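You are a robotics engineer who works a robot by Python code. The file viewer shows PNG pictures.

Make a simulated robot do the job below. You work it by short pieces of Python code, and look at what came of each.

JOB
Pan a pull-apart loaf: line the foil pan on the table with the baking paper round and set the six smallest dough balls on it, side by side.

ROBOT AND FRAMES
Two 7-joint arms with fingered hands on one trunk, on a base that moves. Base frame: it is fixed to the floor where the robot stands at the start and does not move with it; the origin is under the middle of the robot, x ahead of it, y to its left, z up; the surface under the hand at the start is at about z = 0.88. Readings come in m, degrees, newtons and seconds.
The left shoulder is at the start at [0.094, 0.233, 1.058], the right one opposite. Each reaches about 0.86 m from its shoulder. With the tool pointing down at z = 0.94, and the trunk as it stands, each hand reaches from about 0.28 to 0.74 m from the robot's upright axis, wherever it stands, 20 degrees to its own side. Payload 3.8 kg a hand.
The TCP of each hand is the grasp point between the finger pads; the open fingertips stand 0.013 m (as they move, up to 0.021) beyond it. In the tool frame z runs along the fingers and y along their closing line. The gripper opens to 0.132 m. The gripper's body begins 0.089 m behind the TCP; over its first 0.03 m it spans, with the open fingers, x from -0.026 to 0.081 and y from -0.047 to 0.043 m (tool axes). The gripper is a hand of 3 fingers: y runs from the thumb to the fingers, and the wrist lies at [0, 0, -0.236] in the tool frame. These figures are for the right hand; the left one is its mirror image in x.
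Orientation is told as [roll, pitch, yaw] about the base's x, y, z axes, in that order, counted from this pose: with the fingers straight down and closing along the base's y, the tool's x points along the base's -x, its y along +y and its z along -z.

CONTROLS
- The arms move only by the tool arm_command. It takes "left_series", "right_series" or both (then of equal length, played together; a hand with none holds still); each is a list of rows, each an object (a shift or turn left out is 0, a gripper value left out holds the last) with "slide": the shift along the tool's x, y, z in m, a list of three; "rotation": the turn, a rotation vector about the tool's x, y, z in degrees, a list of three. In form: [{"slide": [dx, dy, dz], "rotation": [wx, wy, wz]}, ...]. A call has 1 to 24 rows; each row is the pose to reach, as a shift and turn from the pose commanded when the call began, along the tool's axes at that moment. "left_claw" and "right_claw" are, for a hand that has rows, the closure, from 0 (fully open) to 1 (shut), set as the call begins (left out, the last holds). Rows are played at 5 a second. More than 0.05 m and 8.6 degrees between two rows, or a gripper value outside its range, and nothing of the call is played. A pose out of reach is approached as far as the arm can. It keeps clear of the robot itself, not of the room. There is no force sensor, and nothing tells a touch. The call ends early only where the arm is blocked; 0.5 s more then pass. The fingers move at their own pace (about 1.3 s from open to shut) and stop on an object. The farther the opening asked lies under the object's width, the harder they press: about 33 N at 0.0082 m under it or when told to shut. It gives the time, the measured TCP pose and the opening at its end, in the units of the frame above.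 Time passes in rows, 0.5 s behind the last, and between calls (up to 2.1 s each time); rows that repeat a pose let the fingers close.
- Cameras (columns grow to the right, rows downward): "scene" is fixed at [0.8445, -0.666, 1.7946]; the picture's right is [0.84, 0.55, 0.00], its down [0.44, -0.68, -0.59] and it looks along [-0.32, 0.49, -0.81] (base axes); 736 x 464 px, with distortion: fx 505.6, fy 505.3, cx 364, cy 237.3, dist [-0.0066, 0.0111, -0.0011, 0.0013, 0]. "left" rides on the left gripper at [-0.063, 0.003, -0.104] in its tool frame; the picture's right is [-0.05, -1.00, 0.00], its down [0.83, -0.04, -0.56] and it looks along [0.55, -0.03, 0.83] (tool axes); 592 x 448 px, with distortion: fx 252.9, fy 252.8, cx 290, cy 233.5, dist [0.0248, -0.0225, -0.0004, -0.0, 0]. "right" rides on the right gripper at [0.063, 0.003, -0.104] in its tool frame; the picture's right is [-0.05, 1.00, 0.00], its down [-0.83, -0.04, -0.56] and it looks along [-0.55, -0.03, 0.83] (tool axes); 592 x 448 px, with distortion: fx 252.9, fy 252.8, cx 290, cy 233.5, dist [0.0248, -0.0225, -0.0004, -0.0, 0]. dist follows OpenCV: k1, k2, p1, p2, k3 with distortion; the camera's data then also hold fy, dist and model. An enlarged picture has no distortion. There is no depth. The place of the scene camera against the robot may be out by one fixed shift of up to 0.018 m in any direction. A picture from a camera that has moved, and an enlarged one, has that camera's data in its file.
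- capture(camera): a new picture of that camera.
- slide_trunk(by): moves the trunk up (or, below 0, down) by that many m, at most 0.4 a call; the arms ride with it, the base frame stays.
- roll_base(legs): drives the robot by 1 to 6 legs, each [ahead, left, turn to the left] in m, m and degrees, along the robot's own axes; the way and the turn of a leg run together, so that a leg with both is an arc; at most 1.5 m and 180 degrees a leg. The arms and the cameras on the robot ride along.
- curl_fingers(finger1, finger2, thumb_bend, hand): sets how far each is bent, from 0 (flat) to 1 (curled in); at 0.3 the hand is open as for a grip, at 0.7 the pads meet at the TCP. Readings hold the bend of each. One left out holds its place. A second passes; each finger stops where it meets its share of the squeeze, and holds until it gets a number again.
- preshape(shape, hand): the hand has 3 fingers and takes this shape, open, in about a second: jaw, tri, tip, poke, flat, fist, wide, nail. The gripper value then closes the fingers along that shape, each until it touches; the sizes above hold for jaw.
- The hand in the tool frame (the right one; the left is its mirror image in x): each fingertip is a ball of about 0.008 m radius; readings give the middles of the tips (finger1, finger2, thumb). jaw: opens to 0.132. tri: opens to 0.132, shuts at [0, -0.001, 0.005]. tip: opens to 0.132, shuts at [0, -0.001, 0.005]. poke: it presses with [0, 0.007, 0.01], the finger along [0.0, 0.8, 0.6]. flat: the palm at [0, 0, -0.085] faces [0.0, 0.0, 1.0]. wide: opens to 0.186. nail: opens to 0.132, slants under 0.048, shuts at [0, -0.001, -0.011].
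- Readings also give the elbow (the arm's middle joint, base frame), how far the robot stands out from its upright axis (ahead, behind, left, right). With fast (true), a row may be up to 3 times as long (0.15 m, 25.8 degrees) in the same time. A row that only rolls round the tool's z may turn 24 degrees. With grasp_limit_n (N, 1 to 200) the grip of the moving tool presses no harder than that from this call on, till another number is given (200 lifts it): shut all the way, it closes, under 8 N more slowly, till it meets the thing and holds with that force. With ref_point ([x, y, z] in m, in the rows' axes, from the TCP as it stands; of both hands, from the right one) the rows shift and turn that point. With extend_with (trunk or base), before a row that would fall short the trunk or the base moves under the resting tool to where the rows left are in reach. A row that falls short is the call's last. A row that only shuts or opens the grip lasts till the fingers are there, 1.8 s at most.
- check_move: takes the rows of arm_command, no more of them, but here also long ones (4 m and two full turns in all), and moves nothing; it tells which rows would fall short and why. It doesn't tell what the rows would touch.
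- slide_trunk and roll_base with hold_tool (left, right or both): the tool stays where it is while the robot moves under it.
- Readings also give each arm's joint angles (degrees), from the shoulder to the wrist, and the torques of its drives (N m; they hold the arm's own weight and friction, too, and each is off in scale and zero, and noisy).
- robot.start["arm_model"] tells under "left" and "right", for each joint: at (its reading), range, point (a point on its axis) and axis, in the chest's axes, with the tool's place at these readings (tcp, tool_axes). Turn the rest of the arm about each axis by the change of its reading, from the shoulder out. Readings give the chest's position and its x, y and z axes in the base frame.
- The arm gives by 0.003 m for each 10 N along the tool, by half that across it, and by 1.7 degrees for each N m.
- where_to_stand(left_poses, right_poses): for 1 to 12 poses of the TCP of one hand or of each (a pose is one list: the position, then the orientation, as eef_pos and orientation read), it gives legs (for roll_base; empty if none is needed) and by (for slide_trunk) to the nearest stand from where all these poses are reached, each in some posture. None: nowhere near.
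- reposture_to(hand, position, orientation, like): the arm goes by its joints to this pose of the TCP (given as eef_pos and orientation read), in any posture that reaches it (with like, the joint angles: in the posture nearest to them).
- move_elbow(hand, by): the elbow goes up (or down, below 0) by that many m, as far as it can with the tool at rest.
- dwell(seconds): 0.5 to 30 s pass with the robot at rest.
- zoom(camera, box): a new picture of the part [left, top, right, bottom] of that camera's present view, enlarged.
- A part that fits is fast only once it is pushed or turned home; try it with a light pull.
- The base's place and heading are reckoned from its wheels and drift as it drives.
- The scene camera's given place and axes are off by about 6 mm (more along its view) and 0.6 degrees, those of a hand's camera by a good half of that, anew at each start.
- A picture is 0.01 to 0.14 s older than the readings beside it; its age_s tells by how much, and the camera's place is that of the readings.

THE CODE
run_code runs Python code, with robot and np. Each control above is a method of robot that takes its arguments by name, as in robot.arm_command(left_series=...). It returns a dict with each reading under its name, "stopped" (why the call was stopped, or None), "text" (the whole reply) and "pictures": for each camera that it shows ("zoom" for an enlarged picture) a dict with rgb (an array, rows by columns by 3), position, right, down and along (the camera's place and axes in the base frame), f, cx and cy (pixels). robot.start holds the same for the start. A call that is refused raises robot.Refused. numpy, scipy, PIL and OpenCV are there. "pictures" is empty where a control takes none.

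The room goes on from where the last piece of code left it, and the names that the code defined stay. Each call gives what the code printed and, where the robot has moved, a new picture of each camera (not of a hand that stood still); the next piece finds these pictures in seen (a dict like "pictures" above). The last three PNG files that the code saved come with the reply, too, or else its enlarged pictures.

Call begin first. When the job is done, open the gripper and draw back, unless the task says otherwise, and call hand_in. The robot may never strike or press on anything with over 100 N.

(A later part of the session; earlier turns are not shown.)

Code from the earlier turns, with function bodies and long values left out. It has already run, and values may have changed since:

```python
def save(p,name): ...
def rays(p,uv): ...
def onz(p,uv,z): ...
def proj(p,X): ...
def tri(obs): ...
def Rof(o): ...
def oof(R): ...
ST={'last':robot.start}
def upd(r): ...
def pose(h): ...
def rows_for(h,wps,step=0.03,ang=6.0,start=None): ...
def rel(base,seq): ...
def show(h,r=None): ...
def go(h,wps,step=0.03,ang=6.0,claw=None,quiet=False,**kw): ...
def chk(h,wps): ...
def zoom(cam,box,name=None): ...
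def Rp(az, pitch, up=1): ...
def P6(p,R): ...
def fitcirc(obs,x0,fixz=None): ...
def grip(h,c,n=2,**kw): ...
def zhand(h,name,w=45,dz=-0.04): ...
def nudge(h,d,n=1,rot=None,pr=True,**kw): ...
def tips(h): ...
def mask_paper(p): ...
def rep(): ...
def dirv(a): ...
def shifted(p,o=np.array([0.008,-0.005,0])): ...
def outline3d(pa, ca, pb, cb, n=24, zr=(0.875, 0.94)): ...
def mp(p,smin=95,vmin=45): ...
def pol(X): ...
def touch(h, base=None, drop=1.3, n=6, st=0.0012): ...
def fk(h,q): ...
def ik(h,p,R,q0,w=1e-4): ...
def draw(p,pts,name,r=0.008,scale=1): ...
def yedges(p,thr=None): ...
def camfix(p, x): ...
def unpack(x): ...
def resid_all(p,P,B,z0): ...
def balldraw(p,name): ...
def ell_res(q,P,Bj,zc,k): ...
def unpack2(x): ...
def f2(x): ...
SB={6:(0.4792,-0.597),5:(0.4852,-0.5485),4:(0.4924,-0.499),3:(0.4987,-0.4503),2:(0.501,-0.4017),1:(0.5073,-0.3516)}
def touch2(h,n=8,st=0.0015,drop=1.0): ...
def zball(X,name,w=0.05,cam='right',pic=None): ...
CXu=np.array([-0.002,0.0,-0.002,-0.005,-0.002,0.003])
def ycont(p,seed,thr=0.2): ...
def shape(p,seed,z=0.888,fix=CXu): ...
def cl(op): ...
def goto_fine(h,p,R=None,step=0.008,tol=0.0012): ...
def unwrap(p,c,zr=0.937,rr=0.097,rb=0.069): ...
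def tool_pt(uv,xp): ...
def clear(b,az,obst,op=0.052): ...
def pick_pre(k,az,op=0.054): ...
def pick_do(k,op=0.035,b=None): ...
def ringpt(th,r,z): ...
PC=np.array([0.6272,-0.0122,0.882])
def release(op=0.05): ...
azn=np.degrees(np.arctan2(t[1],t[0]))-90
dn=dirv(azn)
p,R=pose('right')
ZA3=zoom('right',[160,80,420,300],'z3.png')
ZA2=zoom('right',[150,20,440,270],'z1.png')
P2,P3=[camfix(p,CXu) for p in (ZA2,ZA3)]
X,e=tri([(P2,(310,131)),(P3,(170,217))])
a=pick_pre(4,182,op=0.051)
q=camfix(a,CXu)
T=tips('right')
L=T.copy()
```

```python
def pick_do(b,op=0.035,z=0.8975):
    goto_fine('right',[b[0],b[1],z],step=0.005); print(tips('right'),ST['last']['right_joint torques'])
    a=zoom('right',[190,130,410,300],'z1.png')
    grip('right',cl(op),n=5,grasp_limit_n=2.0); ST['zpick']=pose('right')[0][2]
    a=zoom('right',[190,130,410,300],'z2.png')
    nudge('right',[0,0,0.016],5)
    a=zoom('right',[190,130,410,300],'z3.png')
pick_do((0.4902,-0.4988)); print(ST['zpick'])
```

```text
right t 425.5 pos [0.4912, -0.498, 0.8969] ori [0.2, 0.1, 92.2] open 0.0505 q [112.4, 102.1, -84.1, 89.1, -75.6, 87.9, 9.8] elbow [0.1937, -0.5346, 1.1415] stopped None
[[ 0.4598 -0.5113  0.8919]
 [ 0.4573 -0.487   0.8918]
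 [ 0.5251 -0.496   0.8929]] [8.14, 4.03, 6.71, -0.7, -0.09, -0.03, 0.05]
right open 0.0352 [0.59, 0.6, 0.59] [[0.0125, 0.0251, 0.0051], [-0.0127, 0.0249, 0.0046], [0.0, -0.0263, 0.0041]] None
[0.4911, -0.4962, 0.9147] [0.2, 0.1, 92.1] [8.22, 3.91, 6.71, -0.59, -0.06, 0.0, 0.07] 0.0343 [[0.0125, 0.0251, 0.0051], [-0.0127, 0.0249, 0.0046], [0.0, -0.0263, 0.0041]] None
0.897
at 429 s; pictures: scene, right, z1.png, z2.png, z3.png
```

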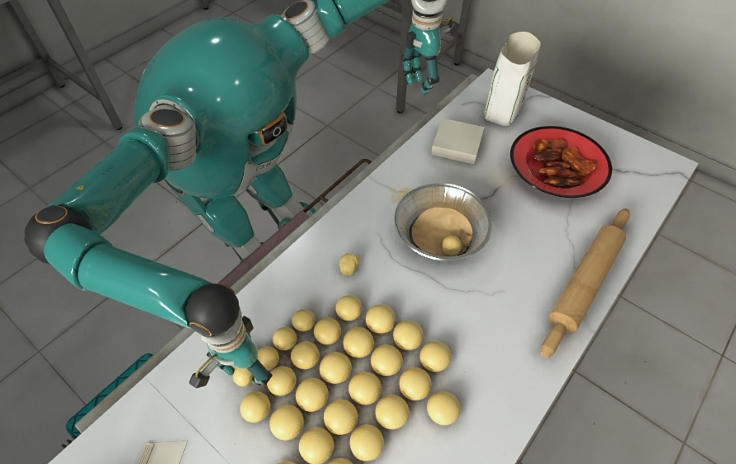

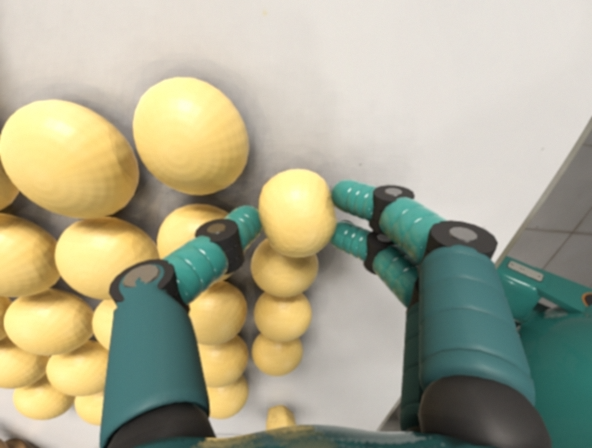

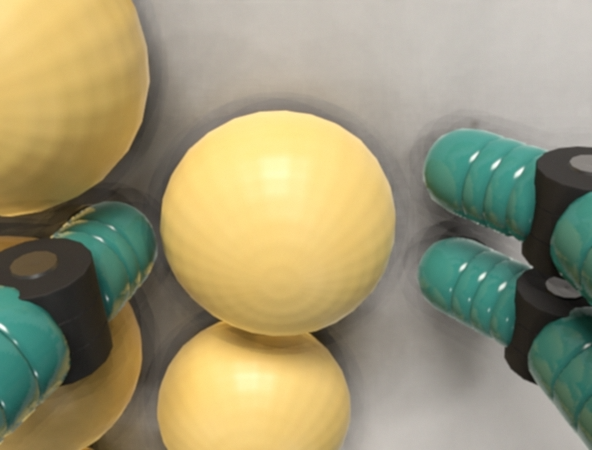

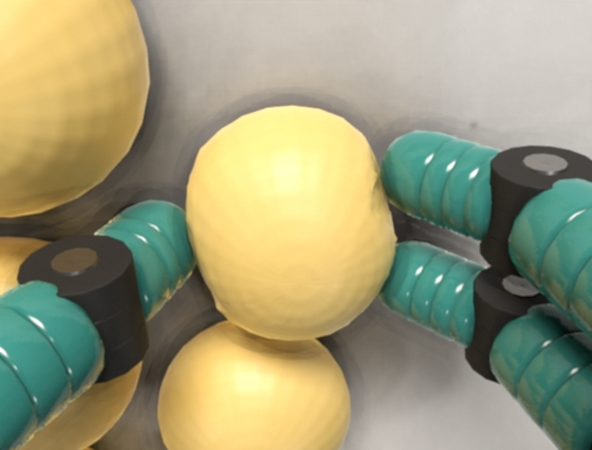

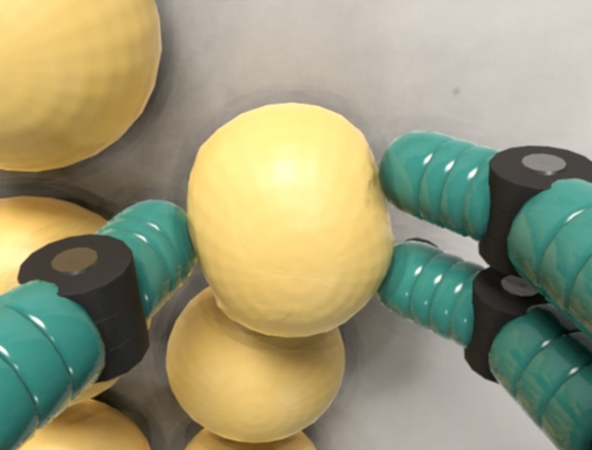

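```python
def carry(az,end,pitch=90,R=None):
    p,R0_=pose('right'); az0=np.degrees(np.arctan2(R0_[1,1],R0_[0,1]))%360
    R=Rp(az,pitch,1) if R is None else R
    go('right',[([p[0]-0.008,p[1],0.955],None),([0.47,-0.27,0.975],Rp((az0+az)/2,90,1))],step=0.025,ang=8,quiet=True)
    wp=[([0.55,-0.12,0.99],R),([end[0],end[1],0.985],R),(end,R)]
    r=chk('right',wp)
    if 'every row' in r['text']:
        go('right',wp[:2],step=0.025,ang=8,quiet=True); go('right',wp[2:],step=0.01); return True
TH=108
carry(TH+98,ringpt(TH,0.0,0.95))
a=zoom('right',[150,30,450,330],'z1.png')
r=go('right',[(ringpt(TH,0.006,0.922),None)],step=0.005)
ZS=zoom('scene',[385,170,505,275],'z2.png')
r=go('right',[(ringpt(TH,0.026,0.911),None)],step=0.004)
ZS=zoom('scene',[385,170,505,275],'z3.png')
```

```text
every row is in reach
right fingertips at the last pose, as now bent (base frame): [[0.612, -0.033, 0.946], [0.601, -0.011, 0.946], [0.652, 0.0, 0.947]]
right t 435.8 pos [0.6271, -0.0131, 0.9505] ori [-0.3, 0.0, 115.8] open 0.0344 q [131.9, 30.3, -82.7, 48.6, -75.6, 95.9, 21.3] elbow [0.4026, -0.2097, 1.1458] stopped None
right t 437.3 pos [0.6256, -0.0067, 0.9185] ori [-0.3, 0.0, 115.9] open 0.0344 q [129.4, 30.0, -83.2, 51.0, -76.6, 93.0, 23.1] elbow [0.4086, -0.2146, 1.1333] stopped None
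right t 438.9 pos [0.6196, 0.0123, 0.9143] ori [-0.3, 0.0, 115.9] open 0.0344 q [129.4, 27.6, -83.2, 50.3, -76.7, 92.4, 24.7] elbow [0.4072, -0.2008, 1.1299] stopped None
at 439 s; pictures: scene, right, z1.png, z2.png, z3.png
```

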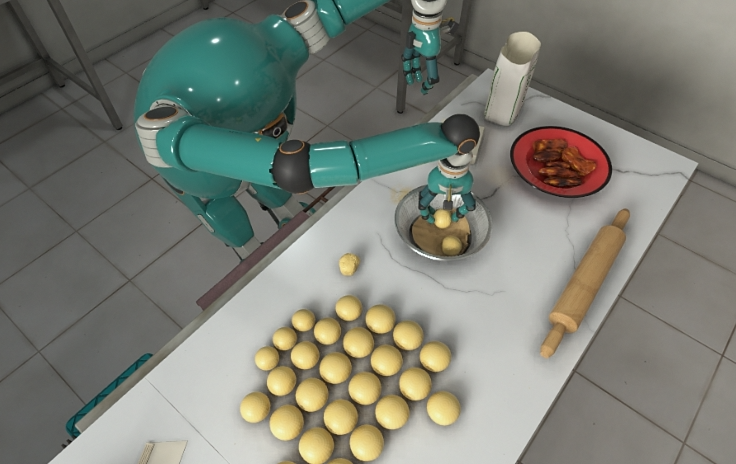

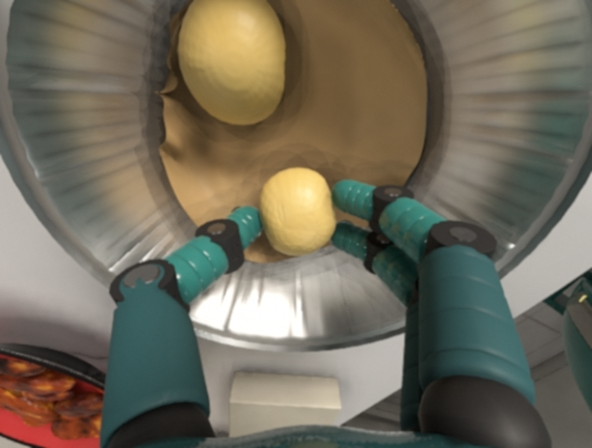

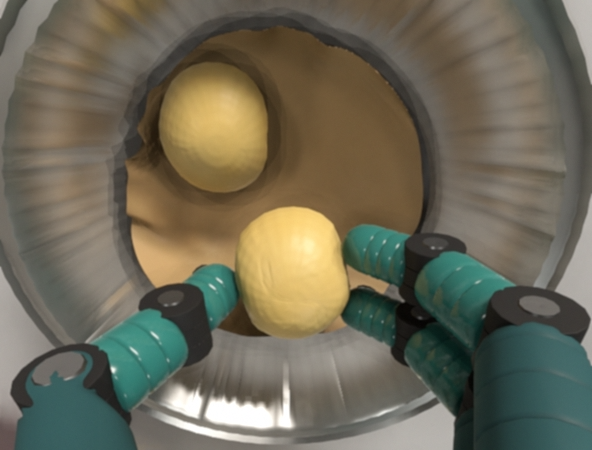

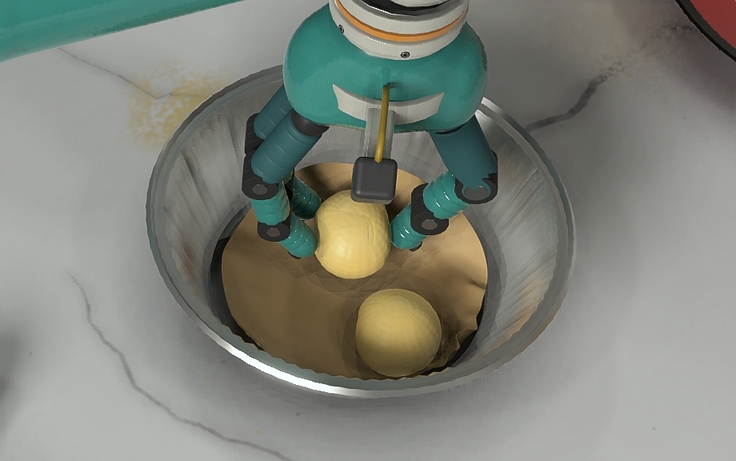

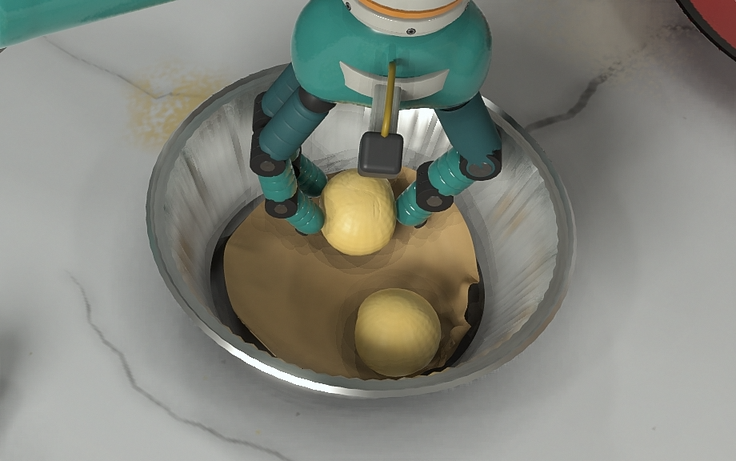

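```python
goto_fine('right',ringpt(TH,0.0445,0.9045),step=0.004); print(tips('right'),ST['last']['right_joint torques'])
ZS=zoom('scene',[385,170,505,275],'z1.png')
grip('right',cl(0.052),n=3,grasp_limit_n=200)
ZS=zoom('scene',[385,170,505,275],'z2.png')
a=zoom('right',[190,130,410,300],'z3.png')
```

```text
right t 442.2 pos [0.6118, 0.0317, 0.9053] ori [-0.3, 0.0, 115.9] open 0.0344 q [129.2, 25.4, -83.3, 50.1, -77.0, 91.5, 26.5] elbow [0.4072, -0.1884, 1.1258] stopped None
[[0.5947 0.0095 0.9001]
 [0.5839 0.0323 0.9006]
 [0.6355 0.0432 0.9013]] [17.52, 4.57, 5.14, -0.93, 0.01, 0.06, 0.01]
right open 0.0514 [0.54, 0.55, 0.54] [[0.0114, 0.0341, 0.0052], [-0.0119, 0.0336, 0.0043], [-0.0008, -0.0345, 0.0044]] None
at 444 s; pictures: scene, right, z1.png, z2.png, z3.png
```

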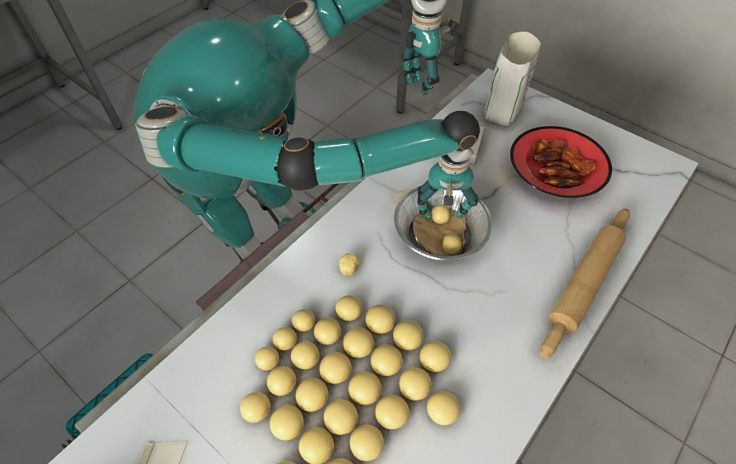

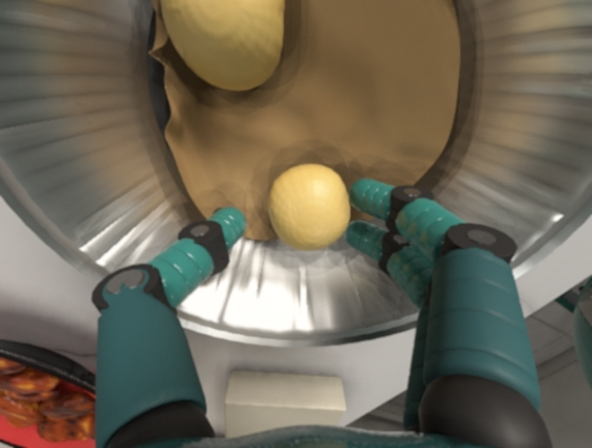

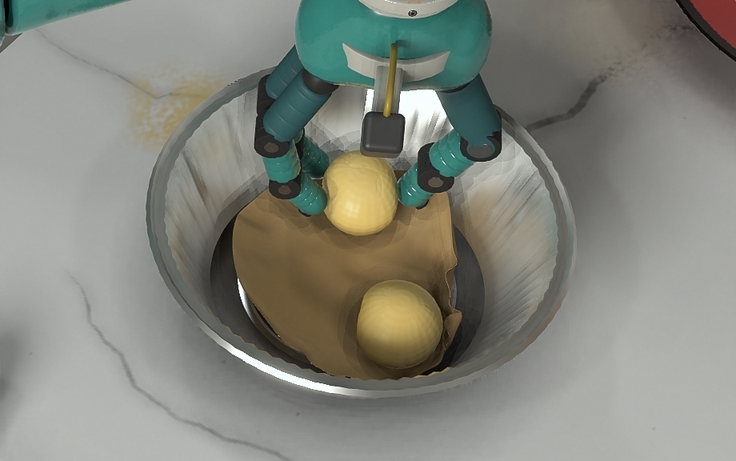

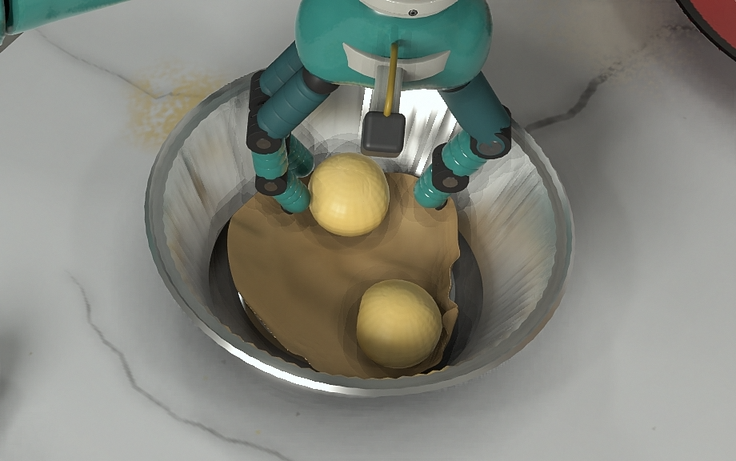

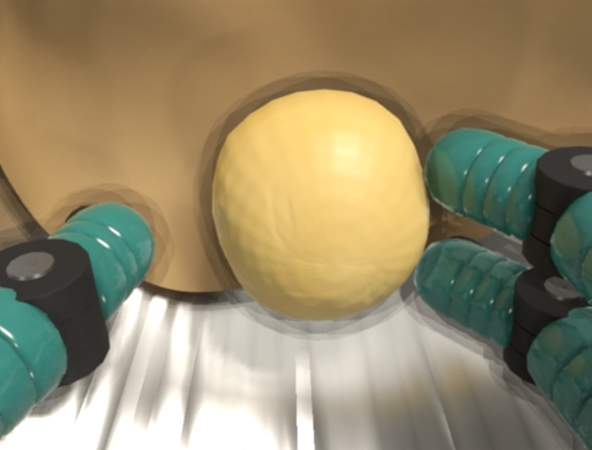

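```python
r=upd(robot.curl_fingers(finger1=0.49,hand='right')); print(r['right_fingertips'])
a=zoom('right',[190,130,430,300],'z1.png')
p,R=pose('right')
nudge('right',0.004*R[:,1]+0.003*R[:,0],2)
a=zoom('right',[190,130,430,300],'z2.png')
ZS=zoom('scene',[385,170,505,275],'z3.png')
```

```text
[[0.012, 0.042, 0.0052], [-0.0119, 0.0336, 0.0043], [0.0, -0.0347, 0.004]]
[0.6098, 0.0243, 0.9049] [-0.3, 0.0, 115.8] [16.65, 5.16, 5.25, -0.48, -0.03, -0.03, 0.06] 0.0628 [[0.012, 0.042, 0.0052], [-0.0124, 0.0336, 0.0057], [0.0, -0.0347, 0.004]] None
at 446 s; pictures: scene, right, z1.png, z2.png, z3.png
```

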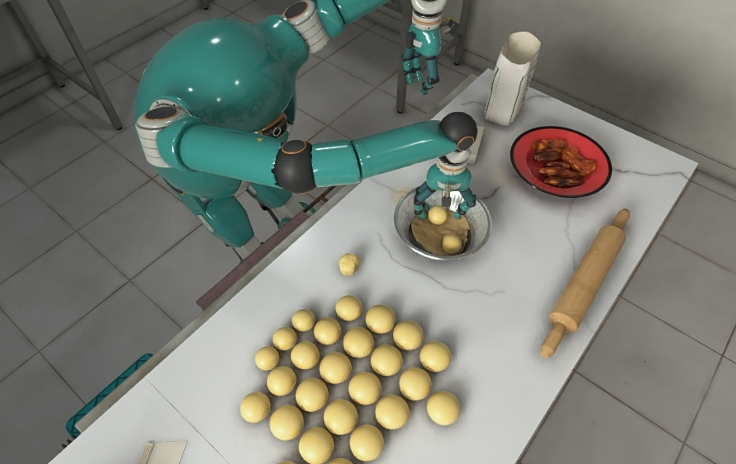

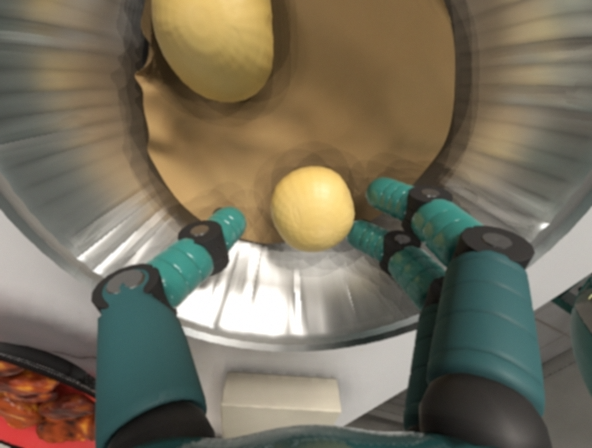

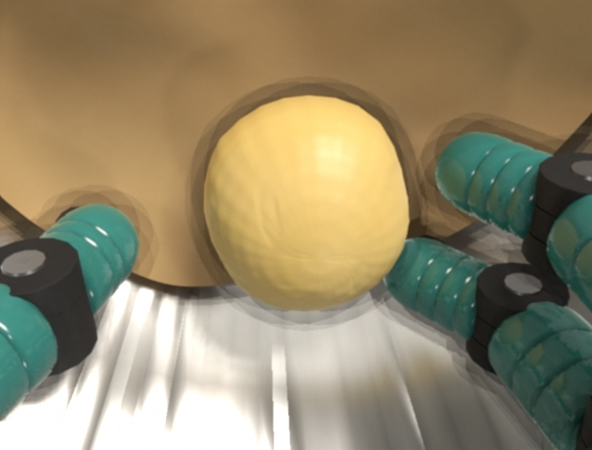

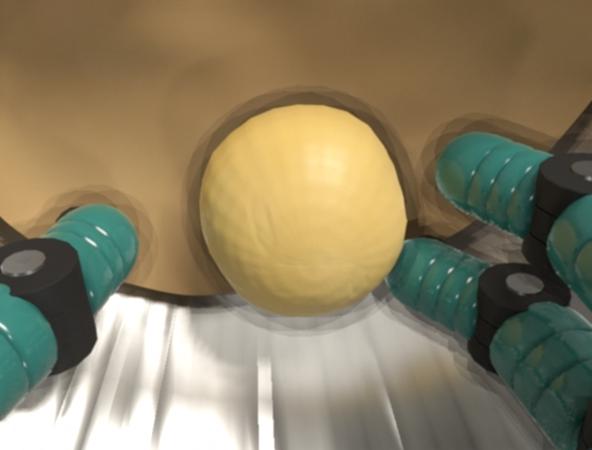

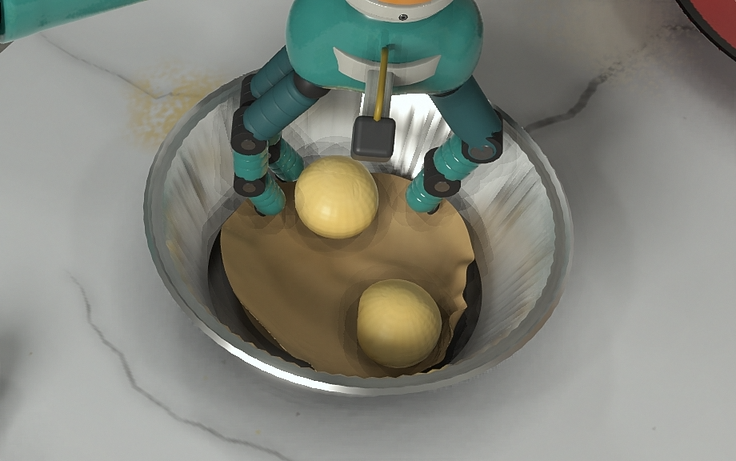

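```python
p,R=pose('right')
nudge('right',-0.008*R[:,1]+0.001*R[:,0],4)
a=zoom('right',[190,130,430,300],'z1.png')
nudge('right',[0,0,0.005],2)
a=zoom('right',[190,130,430,300],'z2.png')
ZS=zoom('scene',[385,170,505,275],'z3.png')
```

```text
[0.6164, 0.0286, 0.9052] [-0.2, 0.0, 115.9] [17.52, 4.86, 4.78, -0.75, -0.14, 0.02, 0.03] 0.0628 [[0.012, 0.042, 0.0052], [-0.0124, 0.0336, 0.0057], [0.0, -0.0347, 0.004]] None
[0.6178, 0.0273, 0.91] [-0.3, 0.0, 115.9] [17.33, 4.59, 4.99, -0.86, -0.01, 0.07, -0.01] 0.0628 [[0.012, 0.042, 0.0052], [-0.0124, 0.0336, 0.0057], [0.0, -0.0347, 0.004]] None
at 448 s; pictures: scene, right, z1.png, z2.png, z3.png
```

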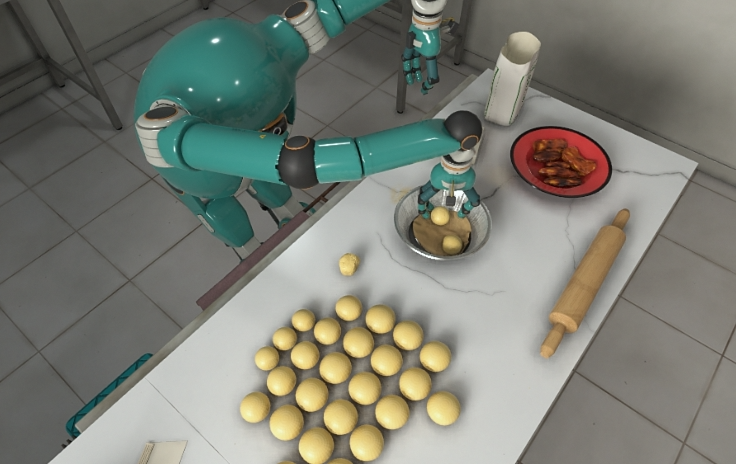

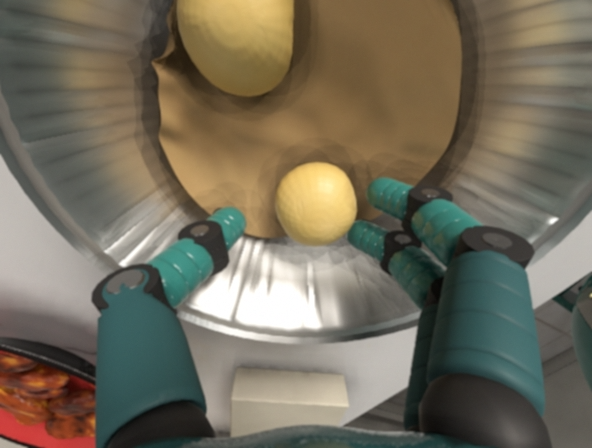

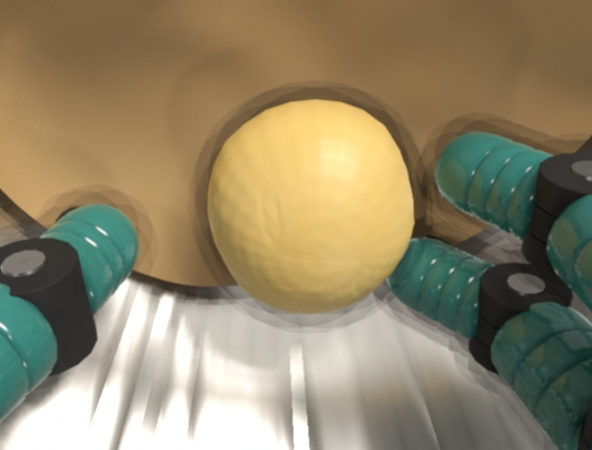

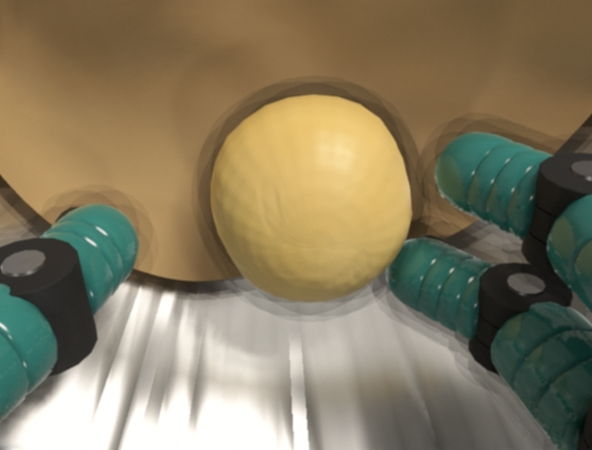

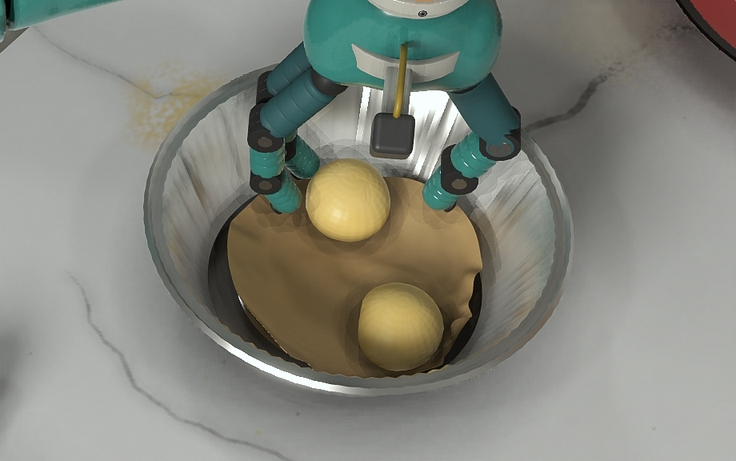

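```python
nudge('right',[0,0,0.008],4)
a=zoom('right',[190,130,430,300],'z1.png')
nudge('right',[0,0,0.025],5)
def survey(names=('z2.png','z3.png')):
    p,R=pose('right'); az0=np.degrees(np.arctan2(R[1,1],R[0,1]))%360
    go('right',[([p[0]*0.5+0.5*PC[0]-0.005,p[1]*0.5+0.5*PC[1]-0.005,0.985],Rp(az0,90,1))],step=0.015,quiet=True)
    if az0>330 or az0<20: go('right',[([0.615,-0.04,0.995],Rp(270,90,1))],ang=8,claw=0.3,quiet=True)
    go('right',[([0.618,-0.035,0.995],Rp(180,88,1))],ang=8,claw=0.3,quiet=True)
    A=zoom('right',[150,50,420,290],names[0]); B=zoom('scene',[385,170,505,275],names[1]); return A,B
ZA3,ZS=survey()
```

```text
[0.6165, 0.028, 0.9188] [-0.3, 0.0, 115.8] [17.34, 4.69, 4.96, -0.9, 0.02, 0.12, 0.0] 0.0628 [[0.012, 0.042, 0.0052], [-0.0124, 0.0336, 0.0057], [0.0, -0.0347, 0.004]] None
[0.6183, 0.0291, 0.9438] [-0.3, 0.0, 115.9] [17.29, 4.68, 4.63, -0.91, -0.02, 0.07, 0.01] 0.0628 [[0.012, 0.042, 0.0052], [-0.0124, 0.0336, 0.0057], [0.0, -0.0347, 0.004]] None
at 453 s; pictures: scene, right, z1.png, z2.png, z3.png
```

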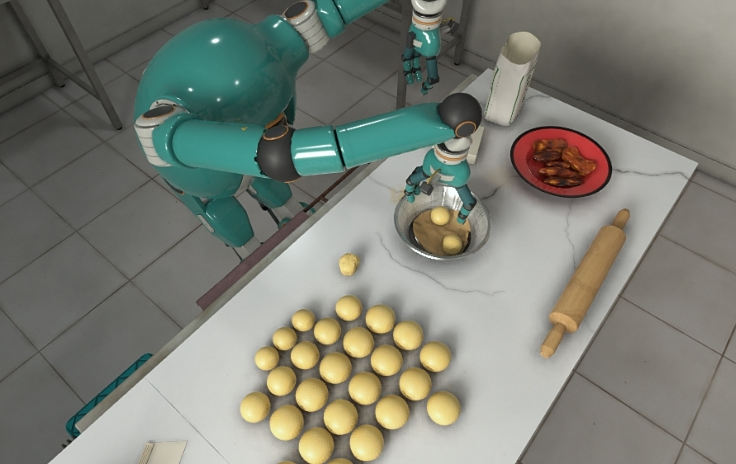

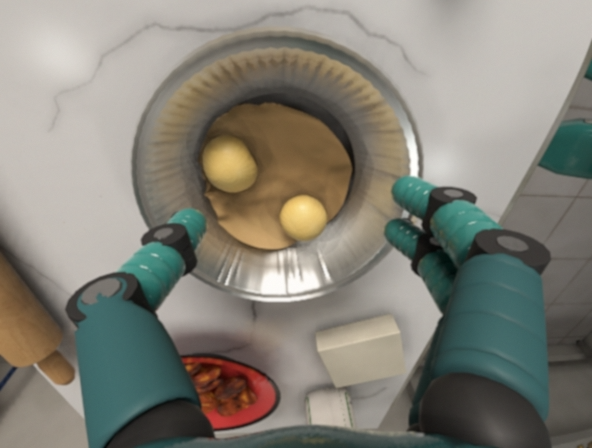

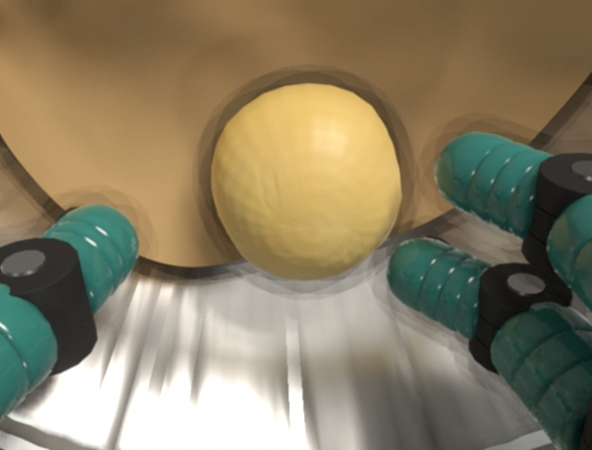

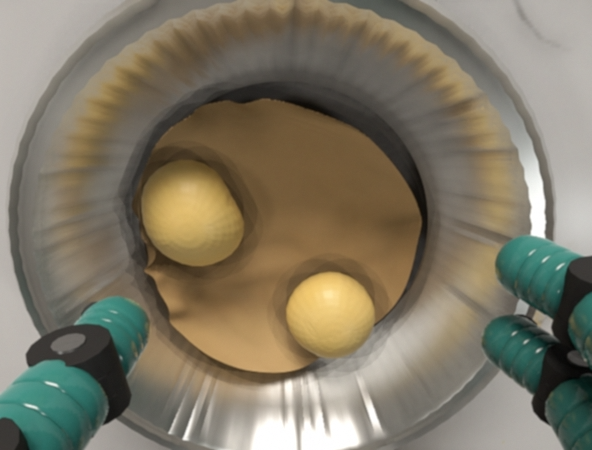

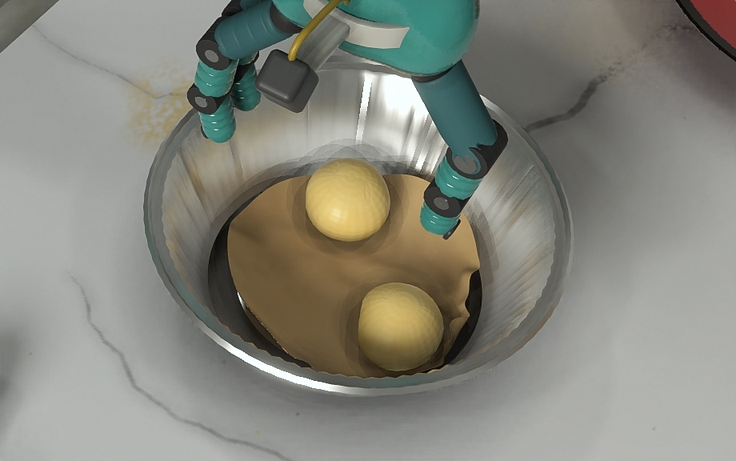

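```python
P3=camfix(ZA3,CXu); Rn=camfix(robot.capture(camera='right')['pictures']['right'],CXu)
print('rim',fitcirc([(Rn,[(132,165),(423,165),(277,28),(277,302),(175,68),(382,70),(205,283),(355,280)])],[0.64,-0.03,0.1,0.935],0.935))
print('scene',fitcirc([(ZS,[(143,215),(574,248),(360,395),(200,332),(515,352),(520,130)])],[0.63,-0.02,0.1,0.94],0.94))
print('bottom',fitcirc([(P3,[(285,82),(200,98),(380,118),(426,220),(136,200)])],[0.64,-0.03,0.07,0.883],0.883))
for uv in [(193,213),(331,314)]: X=onz(P3,uv,0.8965); print(X,pol(X))
r=go('right',[([0.55,-0.2,1.0],Rp(200,90,1))],step=0.035,ang=8,quiet=True)
def hover(k,az,op=0.052):
    a=pick_pre(k,az,op=op); q=camfix(a,CXu); T=tips('right'); L=T.copy(); L[:,2]=0.892
    draw(q,L,'z1.png'); return q
q=hover(3,204)
```

```text
rim (array([ 0.6262, -0.0112,  0.1014]), np.float64(0.0010419688758397105))
scene (array([ 0.6202, -0.0165,  0.1043]), np.float64(0.000899006902243954))
bottom (array([ 0.6285, -0.0115,  0.0689]), np.float64(0.0009615658625589801))
[ 0.6651 -0.0334  0.8965] (-29, 0.043, 0.014)
[0.6073 0.022  0.8965] (120, 0.04, 0.014)
right t 459.3 pos [0.4999, -0.4514, 0.9321] ori [-0.1, 0.0, 113.9] open 0.0523 q [115.0, 99.3, -79.5, 92.2, -75.5, 93.1, -4.2] elbow [0.208, -0.524, 1.1446] stopped None
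at 459 s; pictures: scene, right, z1.png
```

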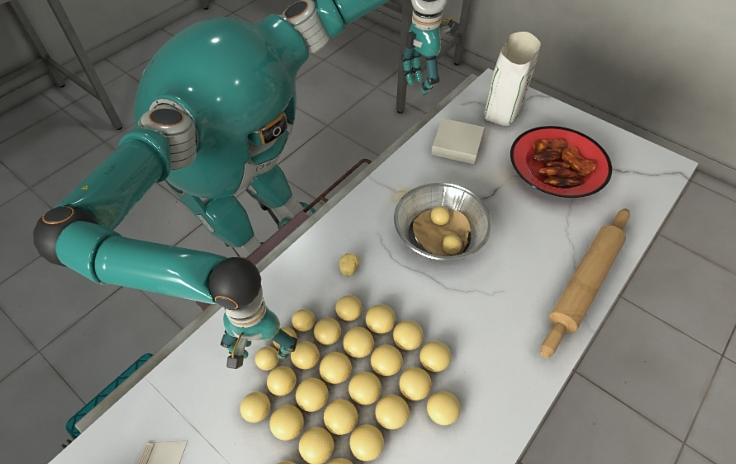

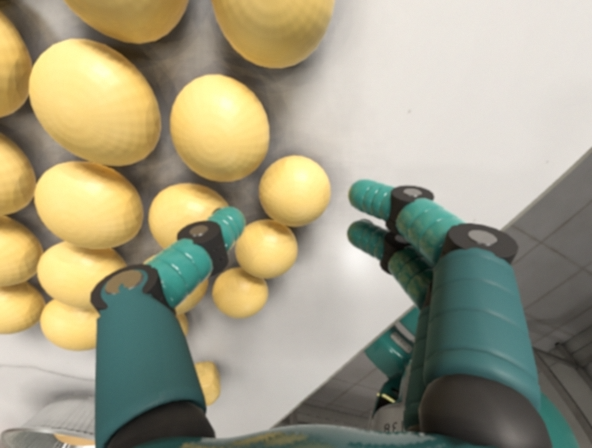

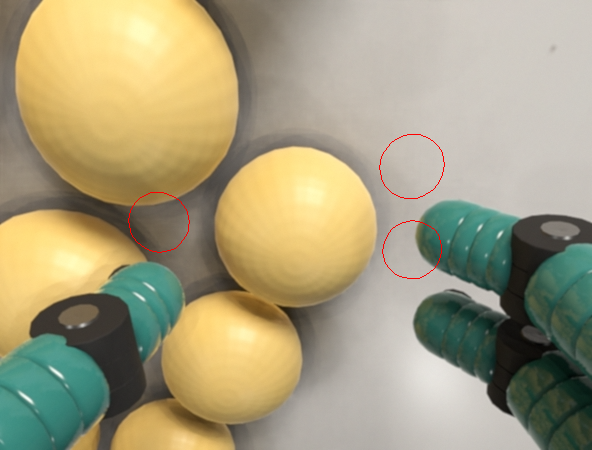

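```python
go('right',[([0.4966,-0.451,0.925],Rp(206,90,1))],quiet=True)
pick_do((0.4966,-0.451),z=0.897); print(ST['zpick'])
```

```text
right t 461.9 pos [0.4973, -0.4514, 0.8979] ori [0.2, 0.3, 116.1] open 0.0523 q [111.2, 99.4, -80.5, 94.5, -76.6, 88.1, -5.6] elbow [0.2068, -0.526, 1.1387] stopped None
[[ 0.4731 -0.4763  0.8931]
 [ 0.4611 -0.4557  0.8928]
 [ 0.5284 -0.4363  0.8935]] [8.26, 4.29, 6.69, -0.84, -0.01, 0.01, 0.01]
right open 0.034 [0.6, 0.6, 0.59] [[0.0116, 0.0235, 0.0054], [-0.0121, 0.0246, 0.0058], [0.0001, -0.0265, 0.0037]] None
[0.497, -0.4517, 0.914] [0.2, 0.3, 116.0] [9.1, 3.3, 6.87, -1.03, -0.04, 0.09, 0.03] 0.0328 [[0.0116, 0.0235, 0.0054], [-0.0123, 0.0229, 0.0065], [0.0001, -0.0265, 0.0037]] None
0.8981
at 465 s; pictures: scene, right, z1.png, z2.png, z3.png
```

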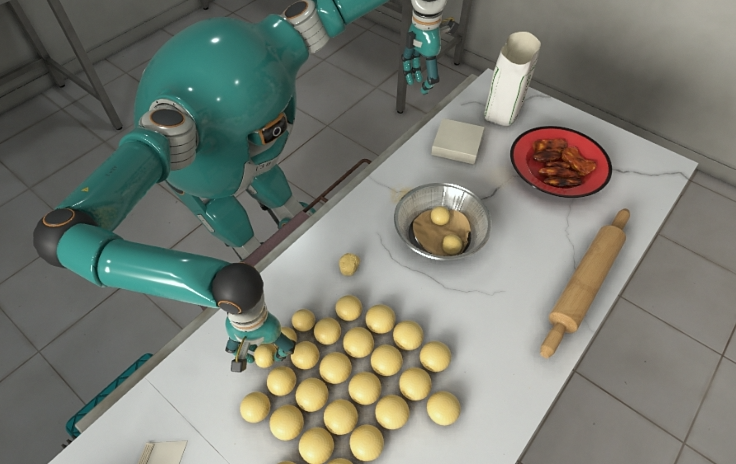

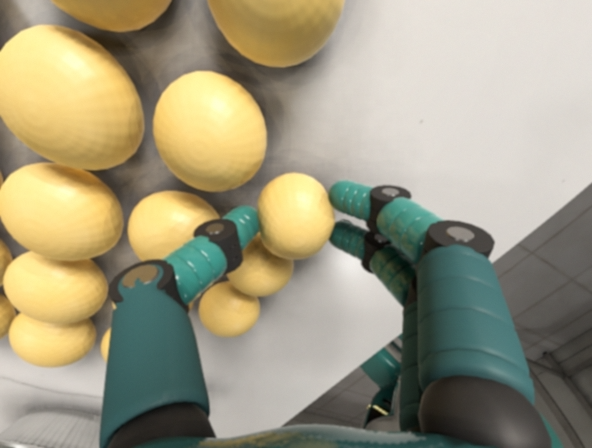

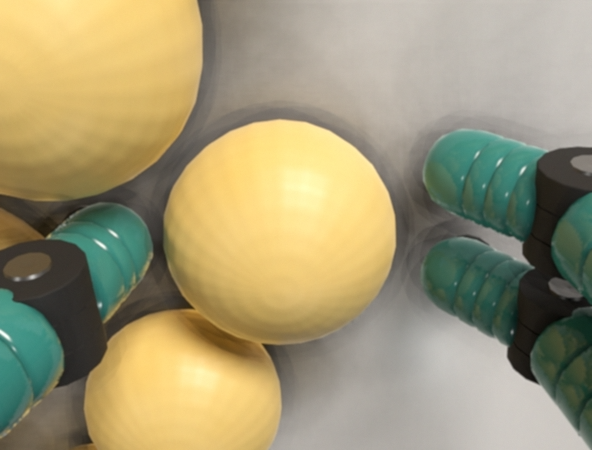

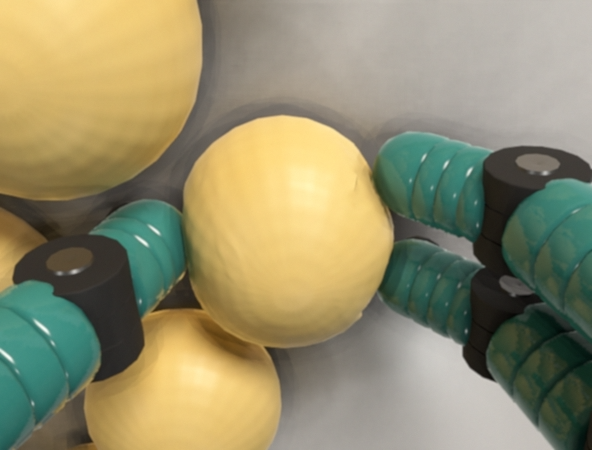

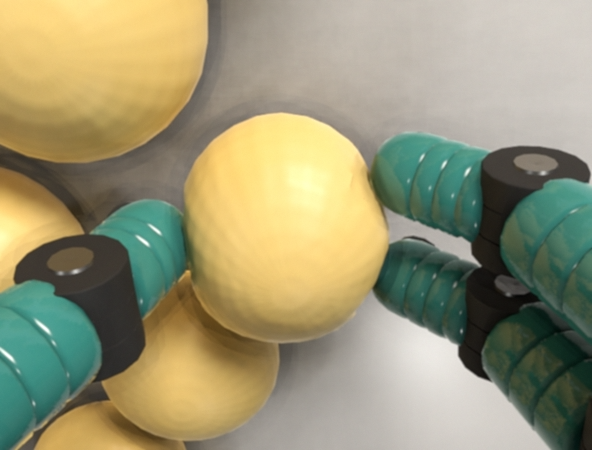

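```python
PC=np.array([0.627,-0.012,0.882])
TH=258
carry(TH-98,ringpt(TH,0.030,0.94))
r=go('right',[(ringpt(TH,0.032,0.922),None)],step=0.005)
ZS=zoom('scene',[385,170,505,275],'z1.png')
goto_fine('right',ringpt(TH,0.0445,0.906),step=0.003); print(tips('right'),ST['last']['right_joint torques'])
ZS=zoom('scene',[385,170,505,275],'z2.png')
a=zoom('right',[150,90,450,330],'z3.png')
```

```text
every row is in reach
right fingertips at the last pose, as now bent (base frame): [[0.595, -0.044, 0.937], [0.603, -0.021, 0.936], [0.647, -0.05, 0.938]]
right t 471.5 pos [0.6201, -0.0414, 0.94] ori [0.1, -0.2, 70.1] open 0.0325 q [130.7, 36.6, -84.1, 57.3, -74.4, 93.8, 69.0] elbow [0.4052, -0.2468, 1.1482] stopped None
right t 472.5 pos [0.6217, -0.0437, 0.922] ori [-0.3, 0.1, 70.1] open 0.0325 q [129.2, 37.0, -84.7, 59.0, -75.5, 92.1, 69.7] elbow [0.4079, -0.2527, 1.1419] stopped None
right t 474.4 pos [0.6175, -0.0556, 0.9075] ori [-0.3, 0.1, 70.0] open 0.0325 q [127.6, 39.5, -85.0, 63.2, -76.1, 90.3, 70.9] elbow [0.4079, -0.2687, 1.1357] stopped None
[[ 0.5918 -0.0591  0.9028]
 [ 0.6002 -0.0362  0.9009]
 [ 0.6424 -0.0648  0.9039]] [16.57, 4.49, 5.81, -0.8, -0.06, 0.0, 0.0]
at 474 s; pictures: scene, right, z1.png, z2.png, z3.png
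```

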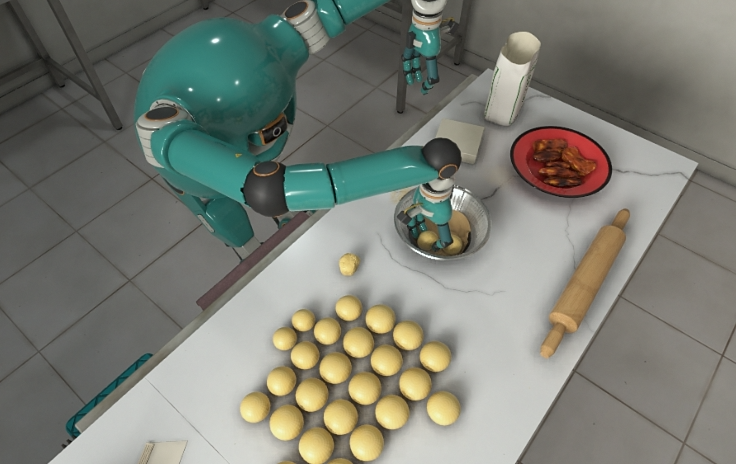

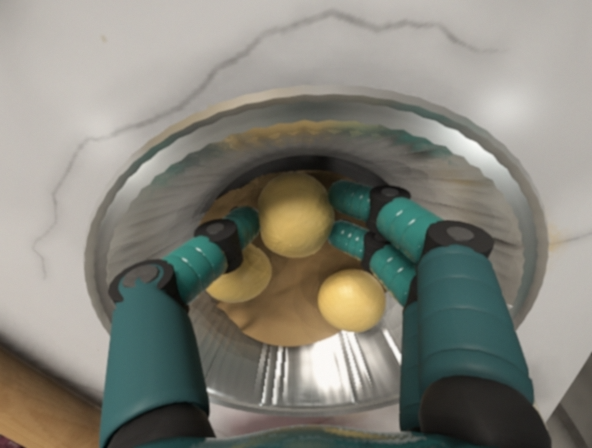

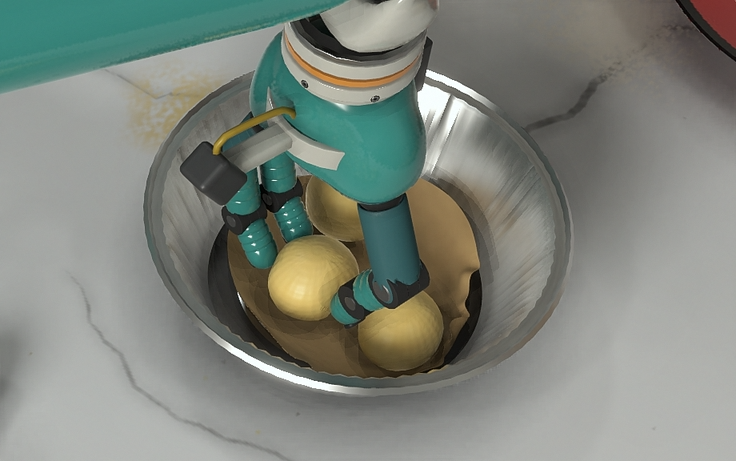

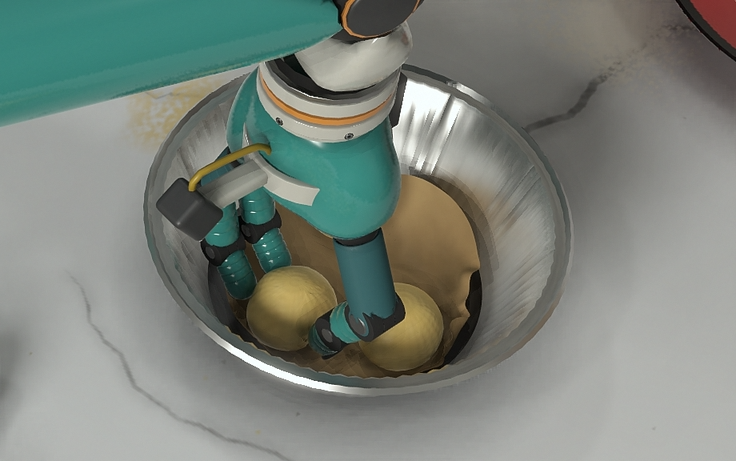

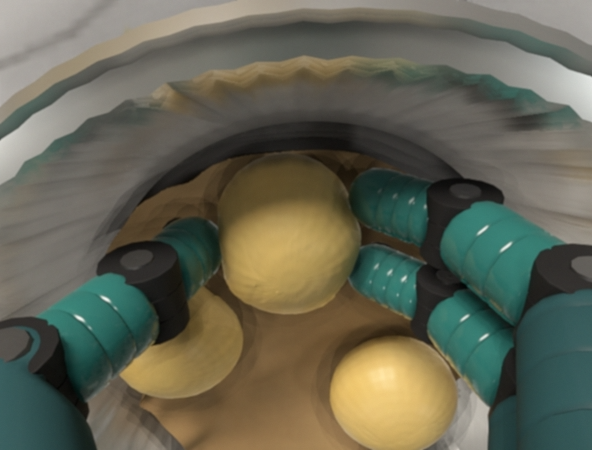

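```python
nudge('right',[0,0,-0.003],2)
grip('right',cl(0.051),n=3,grasp_limit_n=200)
a=zoom('right',[150,90,450,330],'z1.png')
nudge('right',[0,0,0.006],3)
a=zoom('right',[150,90,450,330],'z2.png')
ZS=zoom('scene',[385,170,505,275],'z3.png')
```

```text
[0.6162, -0.0557, 0.9037] [-0.4, 0.0, 70.0] [16.26, 4.7, 5.68, -0.55, -0.04, 0.01, 0.07] 0.0325 [[0.0121, 0.023, 0.0046], [-0.0123, 0.0229, 0.0065], [0.0001, -0.0265, 0.0037]] None
right open 0.0504 [0.55, 0.55, 0.55] [[0.0124, 0.0334, 0.0052], [-0.012, 0.0332, 0.0051], [-0.0004, -0.0338, 0.004]] None
[0.617, -0.0556, 0.9109] [-0.5, 0.0, 70.1] [16.86, 4.42, 5.9, -0.78, 0.02, 0.08, 0.02] 0.0504 [[0.0124, 0.0334, 0.0052], [-0.012, 0.0332, 0.0051], [-0.0004, -0.0338, 0.004]] None
at 478 s; pictures: scene, right, z1.png, z2.png, z3.png
```

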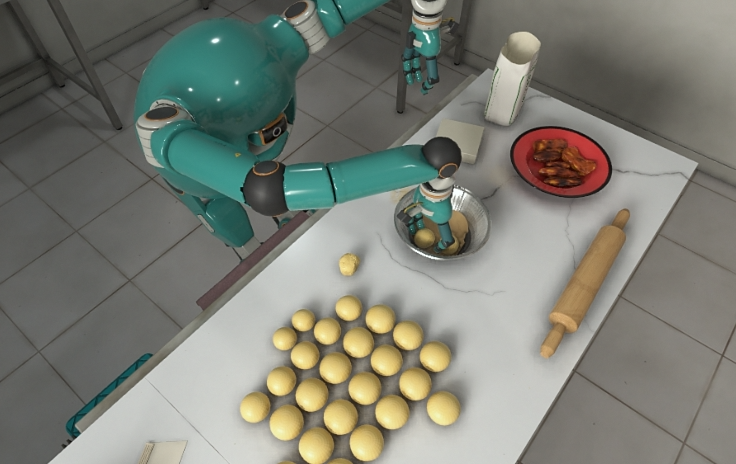

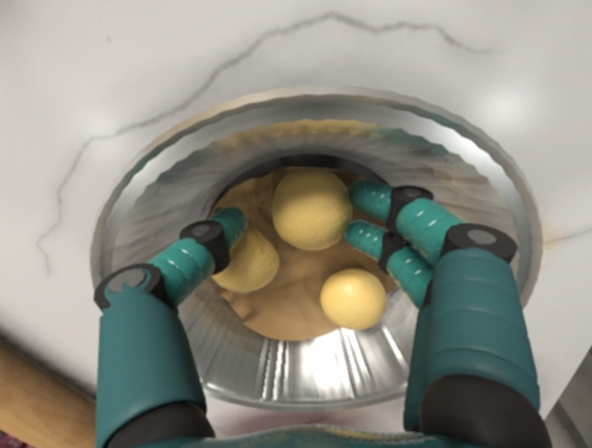

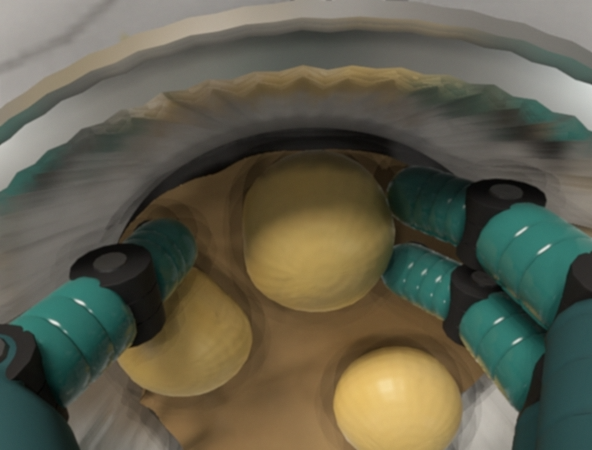

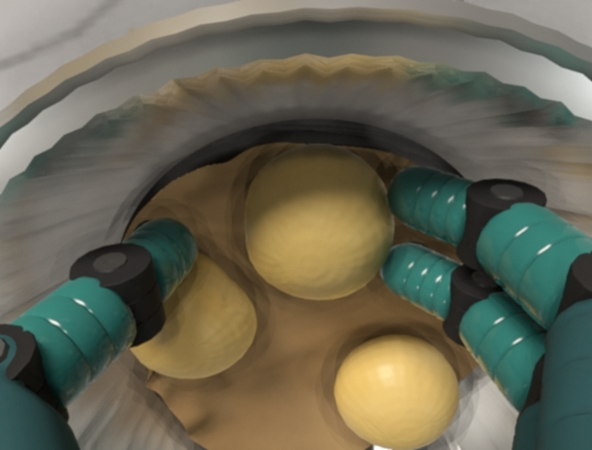

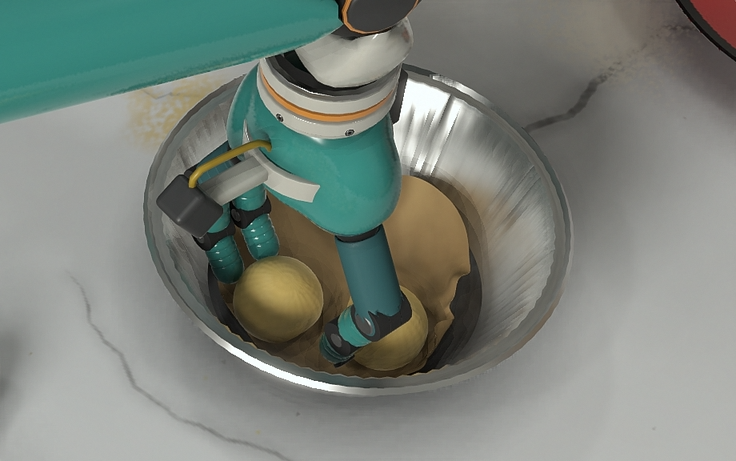

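```python
p,R=pose('right')
nudge('right',[0,0,-0.006],3)
r=upd(robot.curl_fingers(finger2=0.49,hand='right')); print(r['right_fingertips'])
a=zoom('right',[150,90,450,330],'z1.png')
nudge('right',-0.006*R[:,1],4)
nudge('right',[0,0,0.008],4)
a=zoom('right',[150,90,450,330],'z2.png')
ZS=zoom('scene',[385,170,505,275],'z3.png')
```

```text
[0.617, -0.0557, 0.9034] [-0.5, -0.1, 70.1] [16.12, 3.86, 5.61, -1.06, -0.03, -0.04, 0.0] 0.0505 [[0.0119, 0.0336, 0.0047], [-0.0122, 0.0339, 0.0048], [-0.0004, -0.0338, 0.004]] None
[[0.0119, 0.0336, 0.0047], [-0.012, 0.0417, 0.0052], [-0.0004, -0.0338, 0.004]]
[0.6214, -0.0576, 0.9016] [-0.3, 0.1, 70.1] [16.36, 4.0, 5.57, -1.09, -0.09, 0.06, 0.0] 0.0537 [[0.0119, 0.0336, 0.0047], [-0.012, 0.0417, 0.0052], [-0.0004, -0.0338, 0.004]] None
[0.6221, -0.0591, 0.9113] [-0.3, 0.1, 70.1] [16.91, 4.56, 5.69, -1.09, 0.0, 0.08, 0.0] 0.0537 [[0.0119, 0.0336, 0.0047], [-0.012, 0.0417, 0.0052], [-0.0004, -0.0338, 0.004]] None
at 482 s; pictures: scene, right, z1.png, z2.png, z3.png
```

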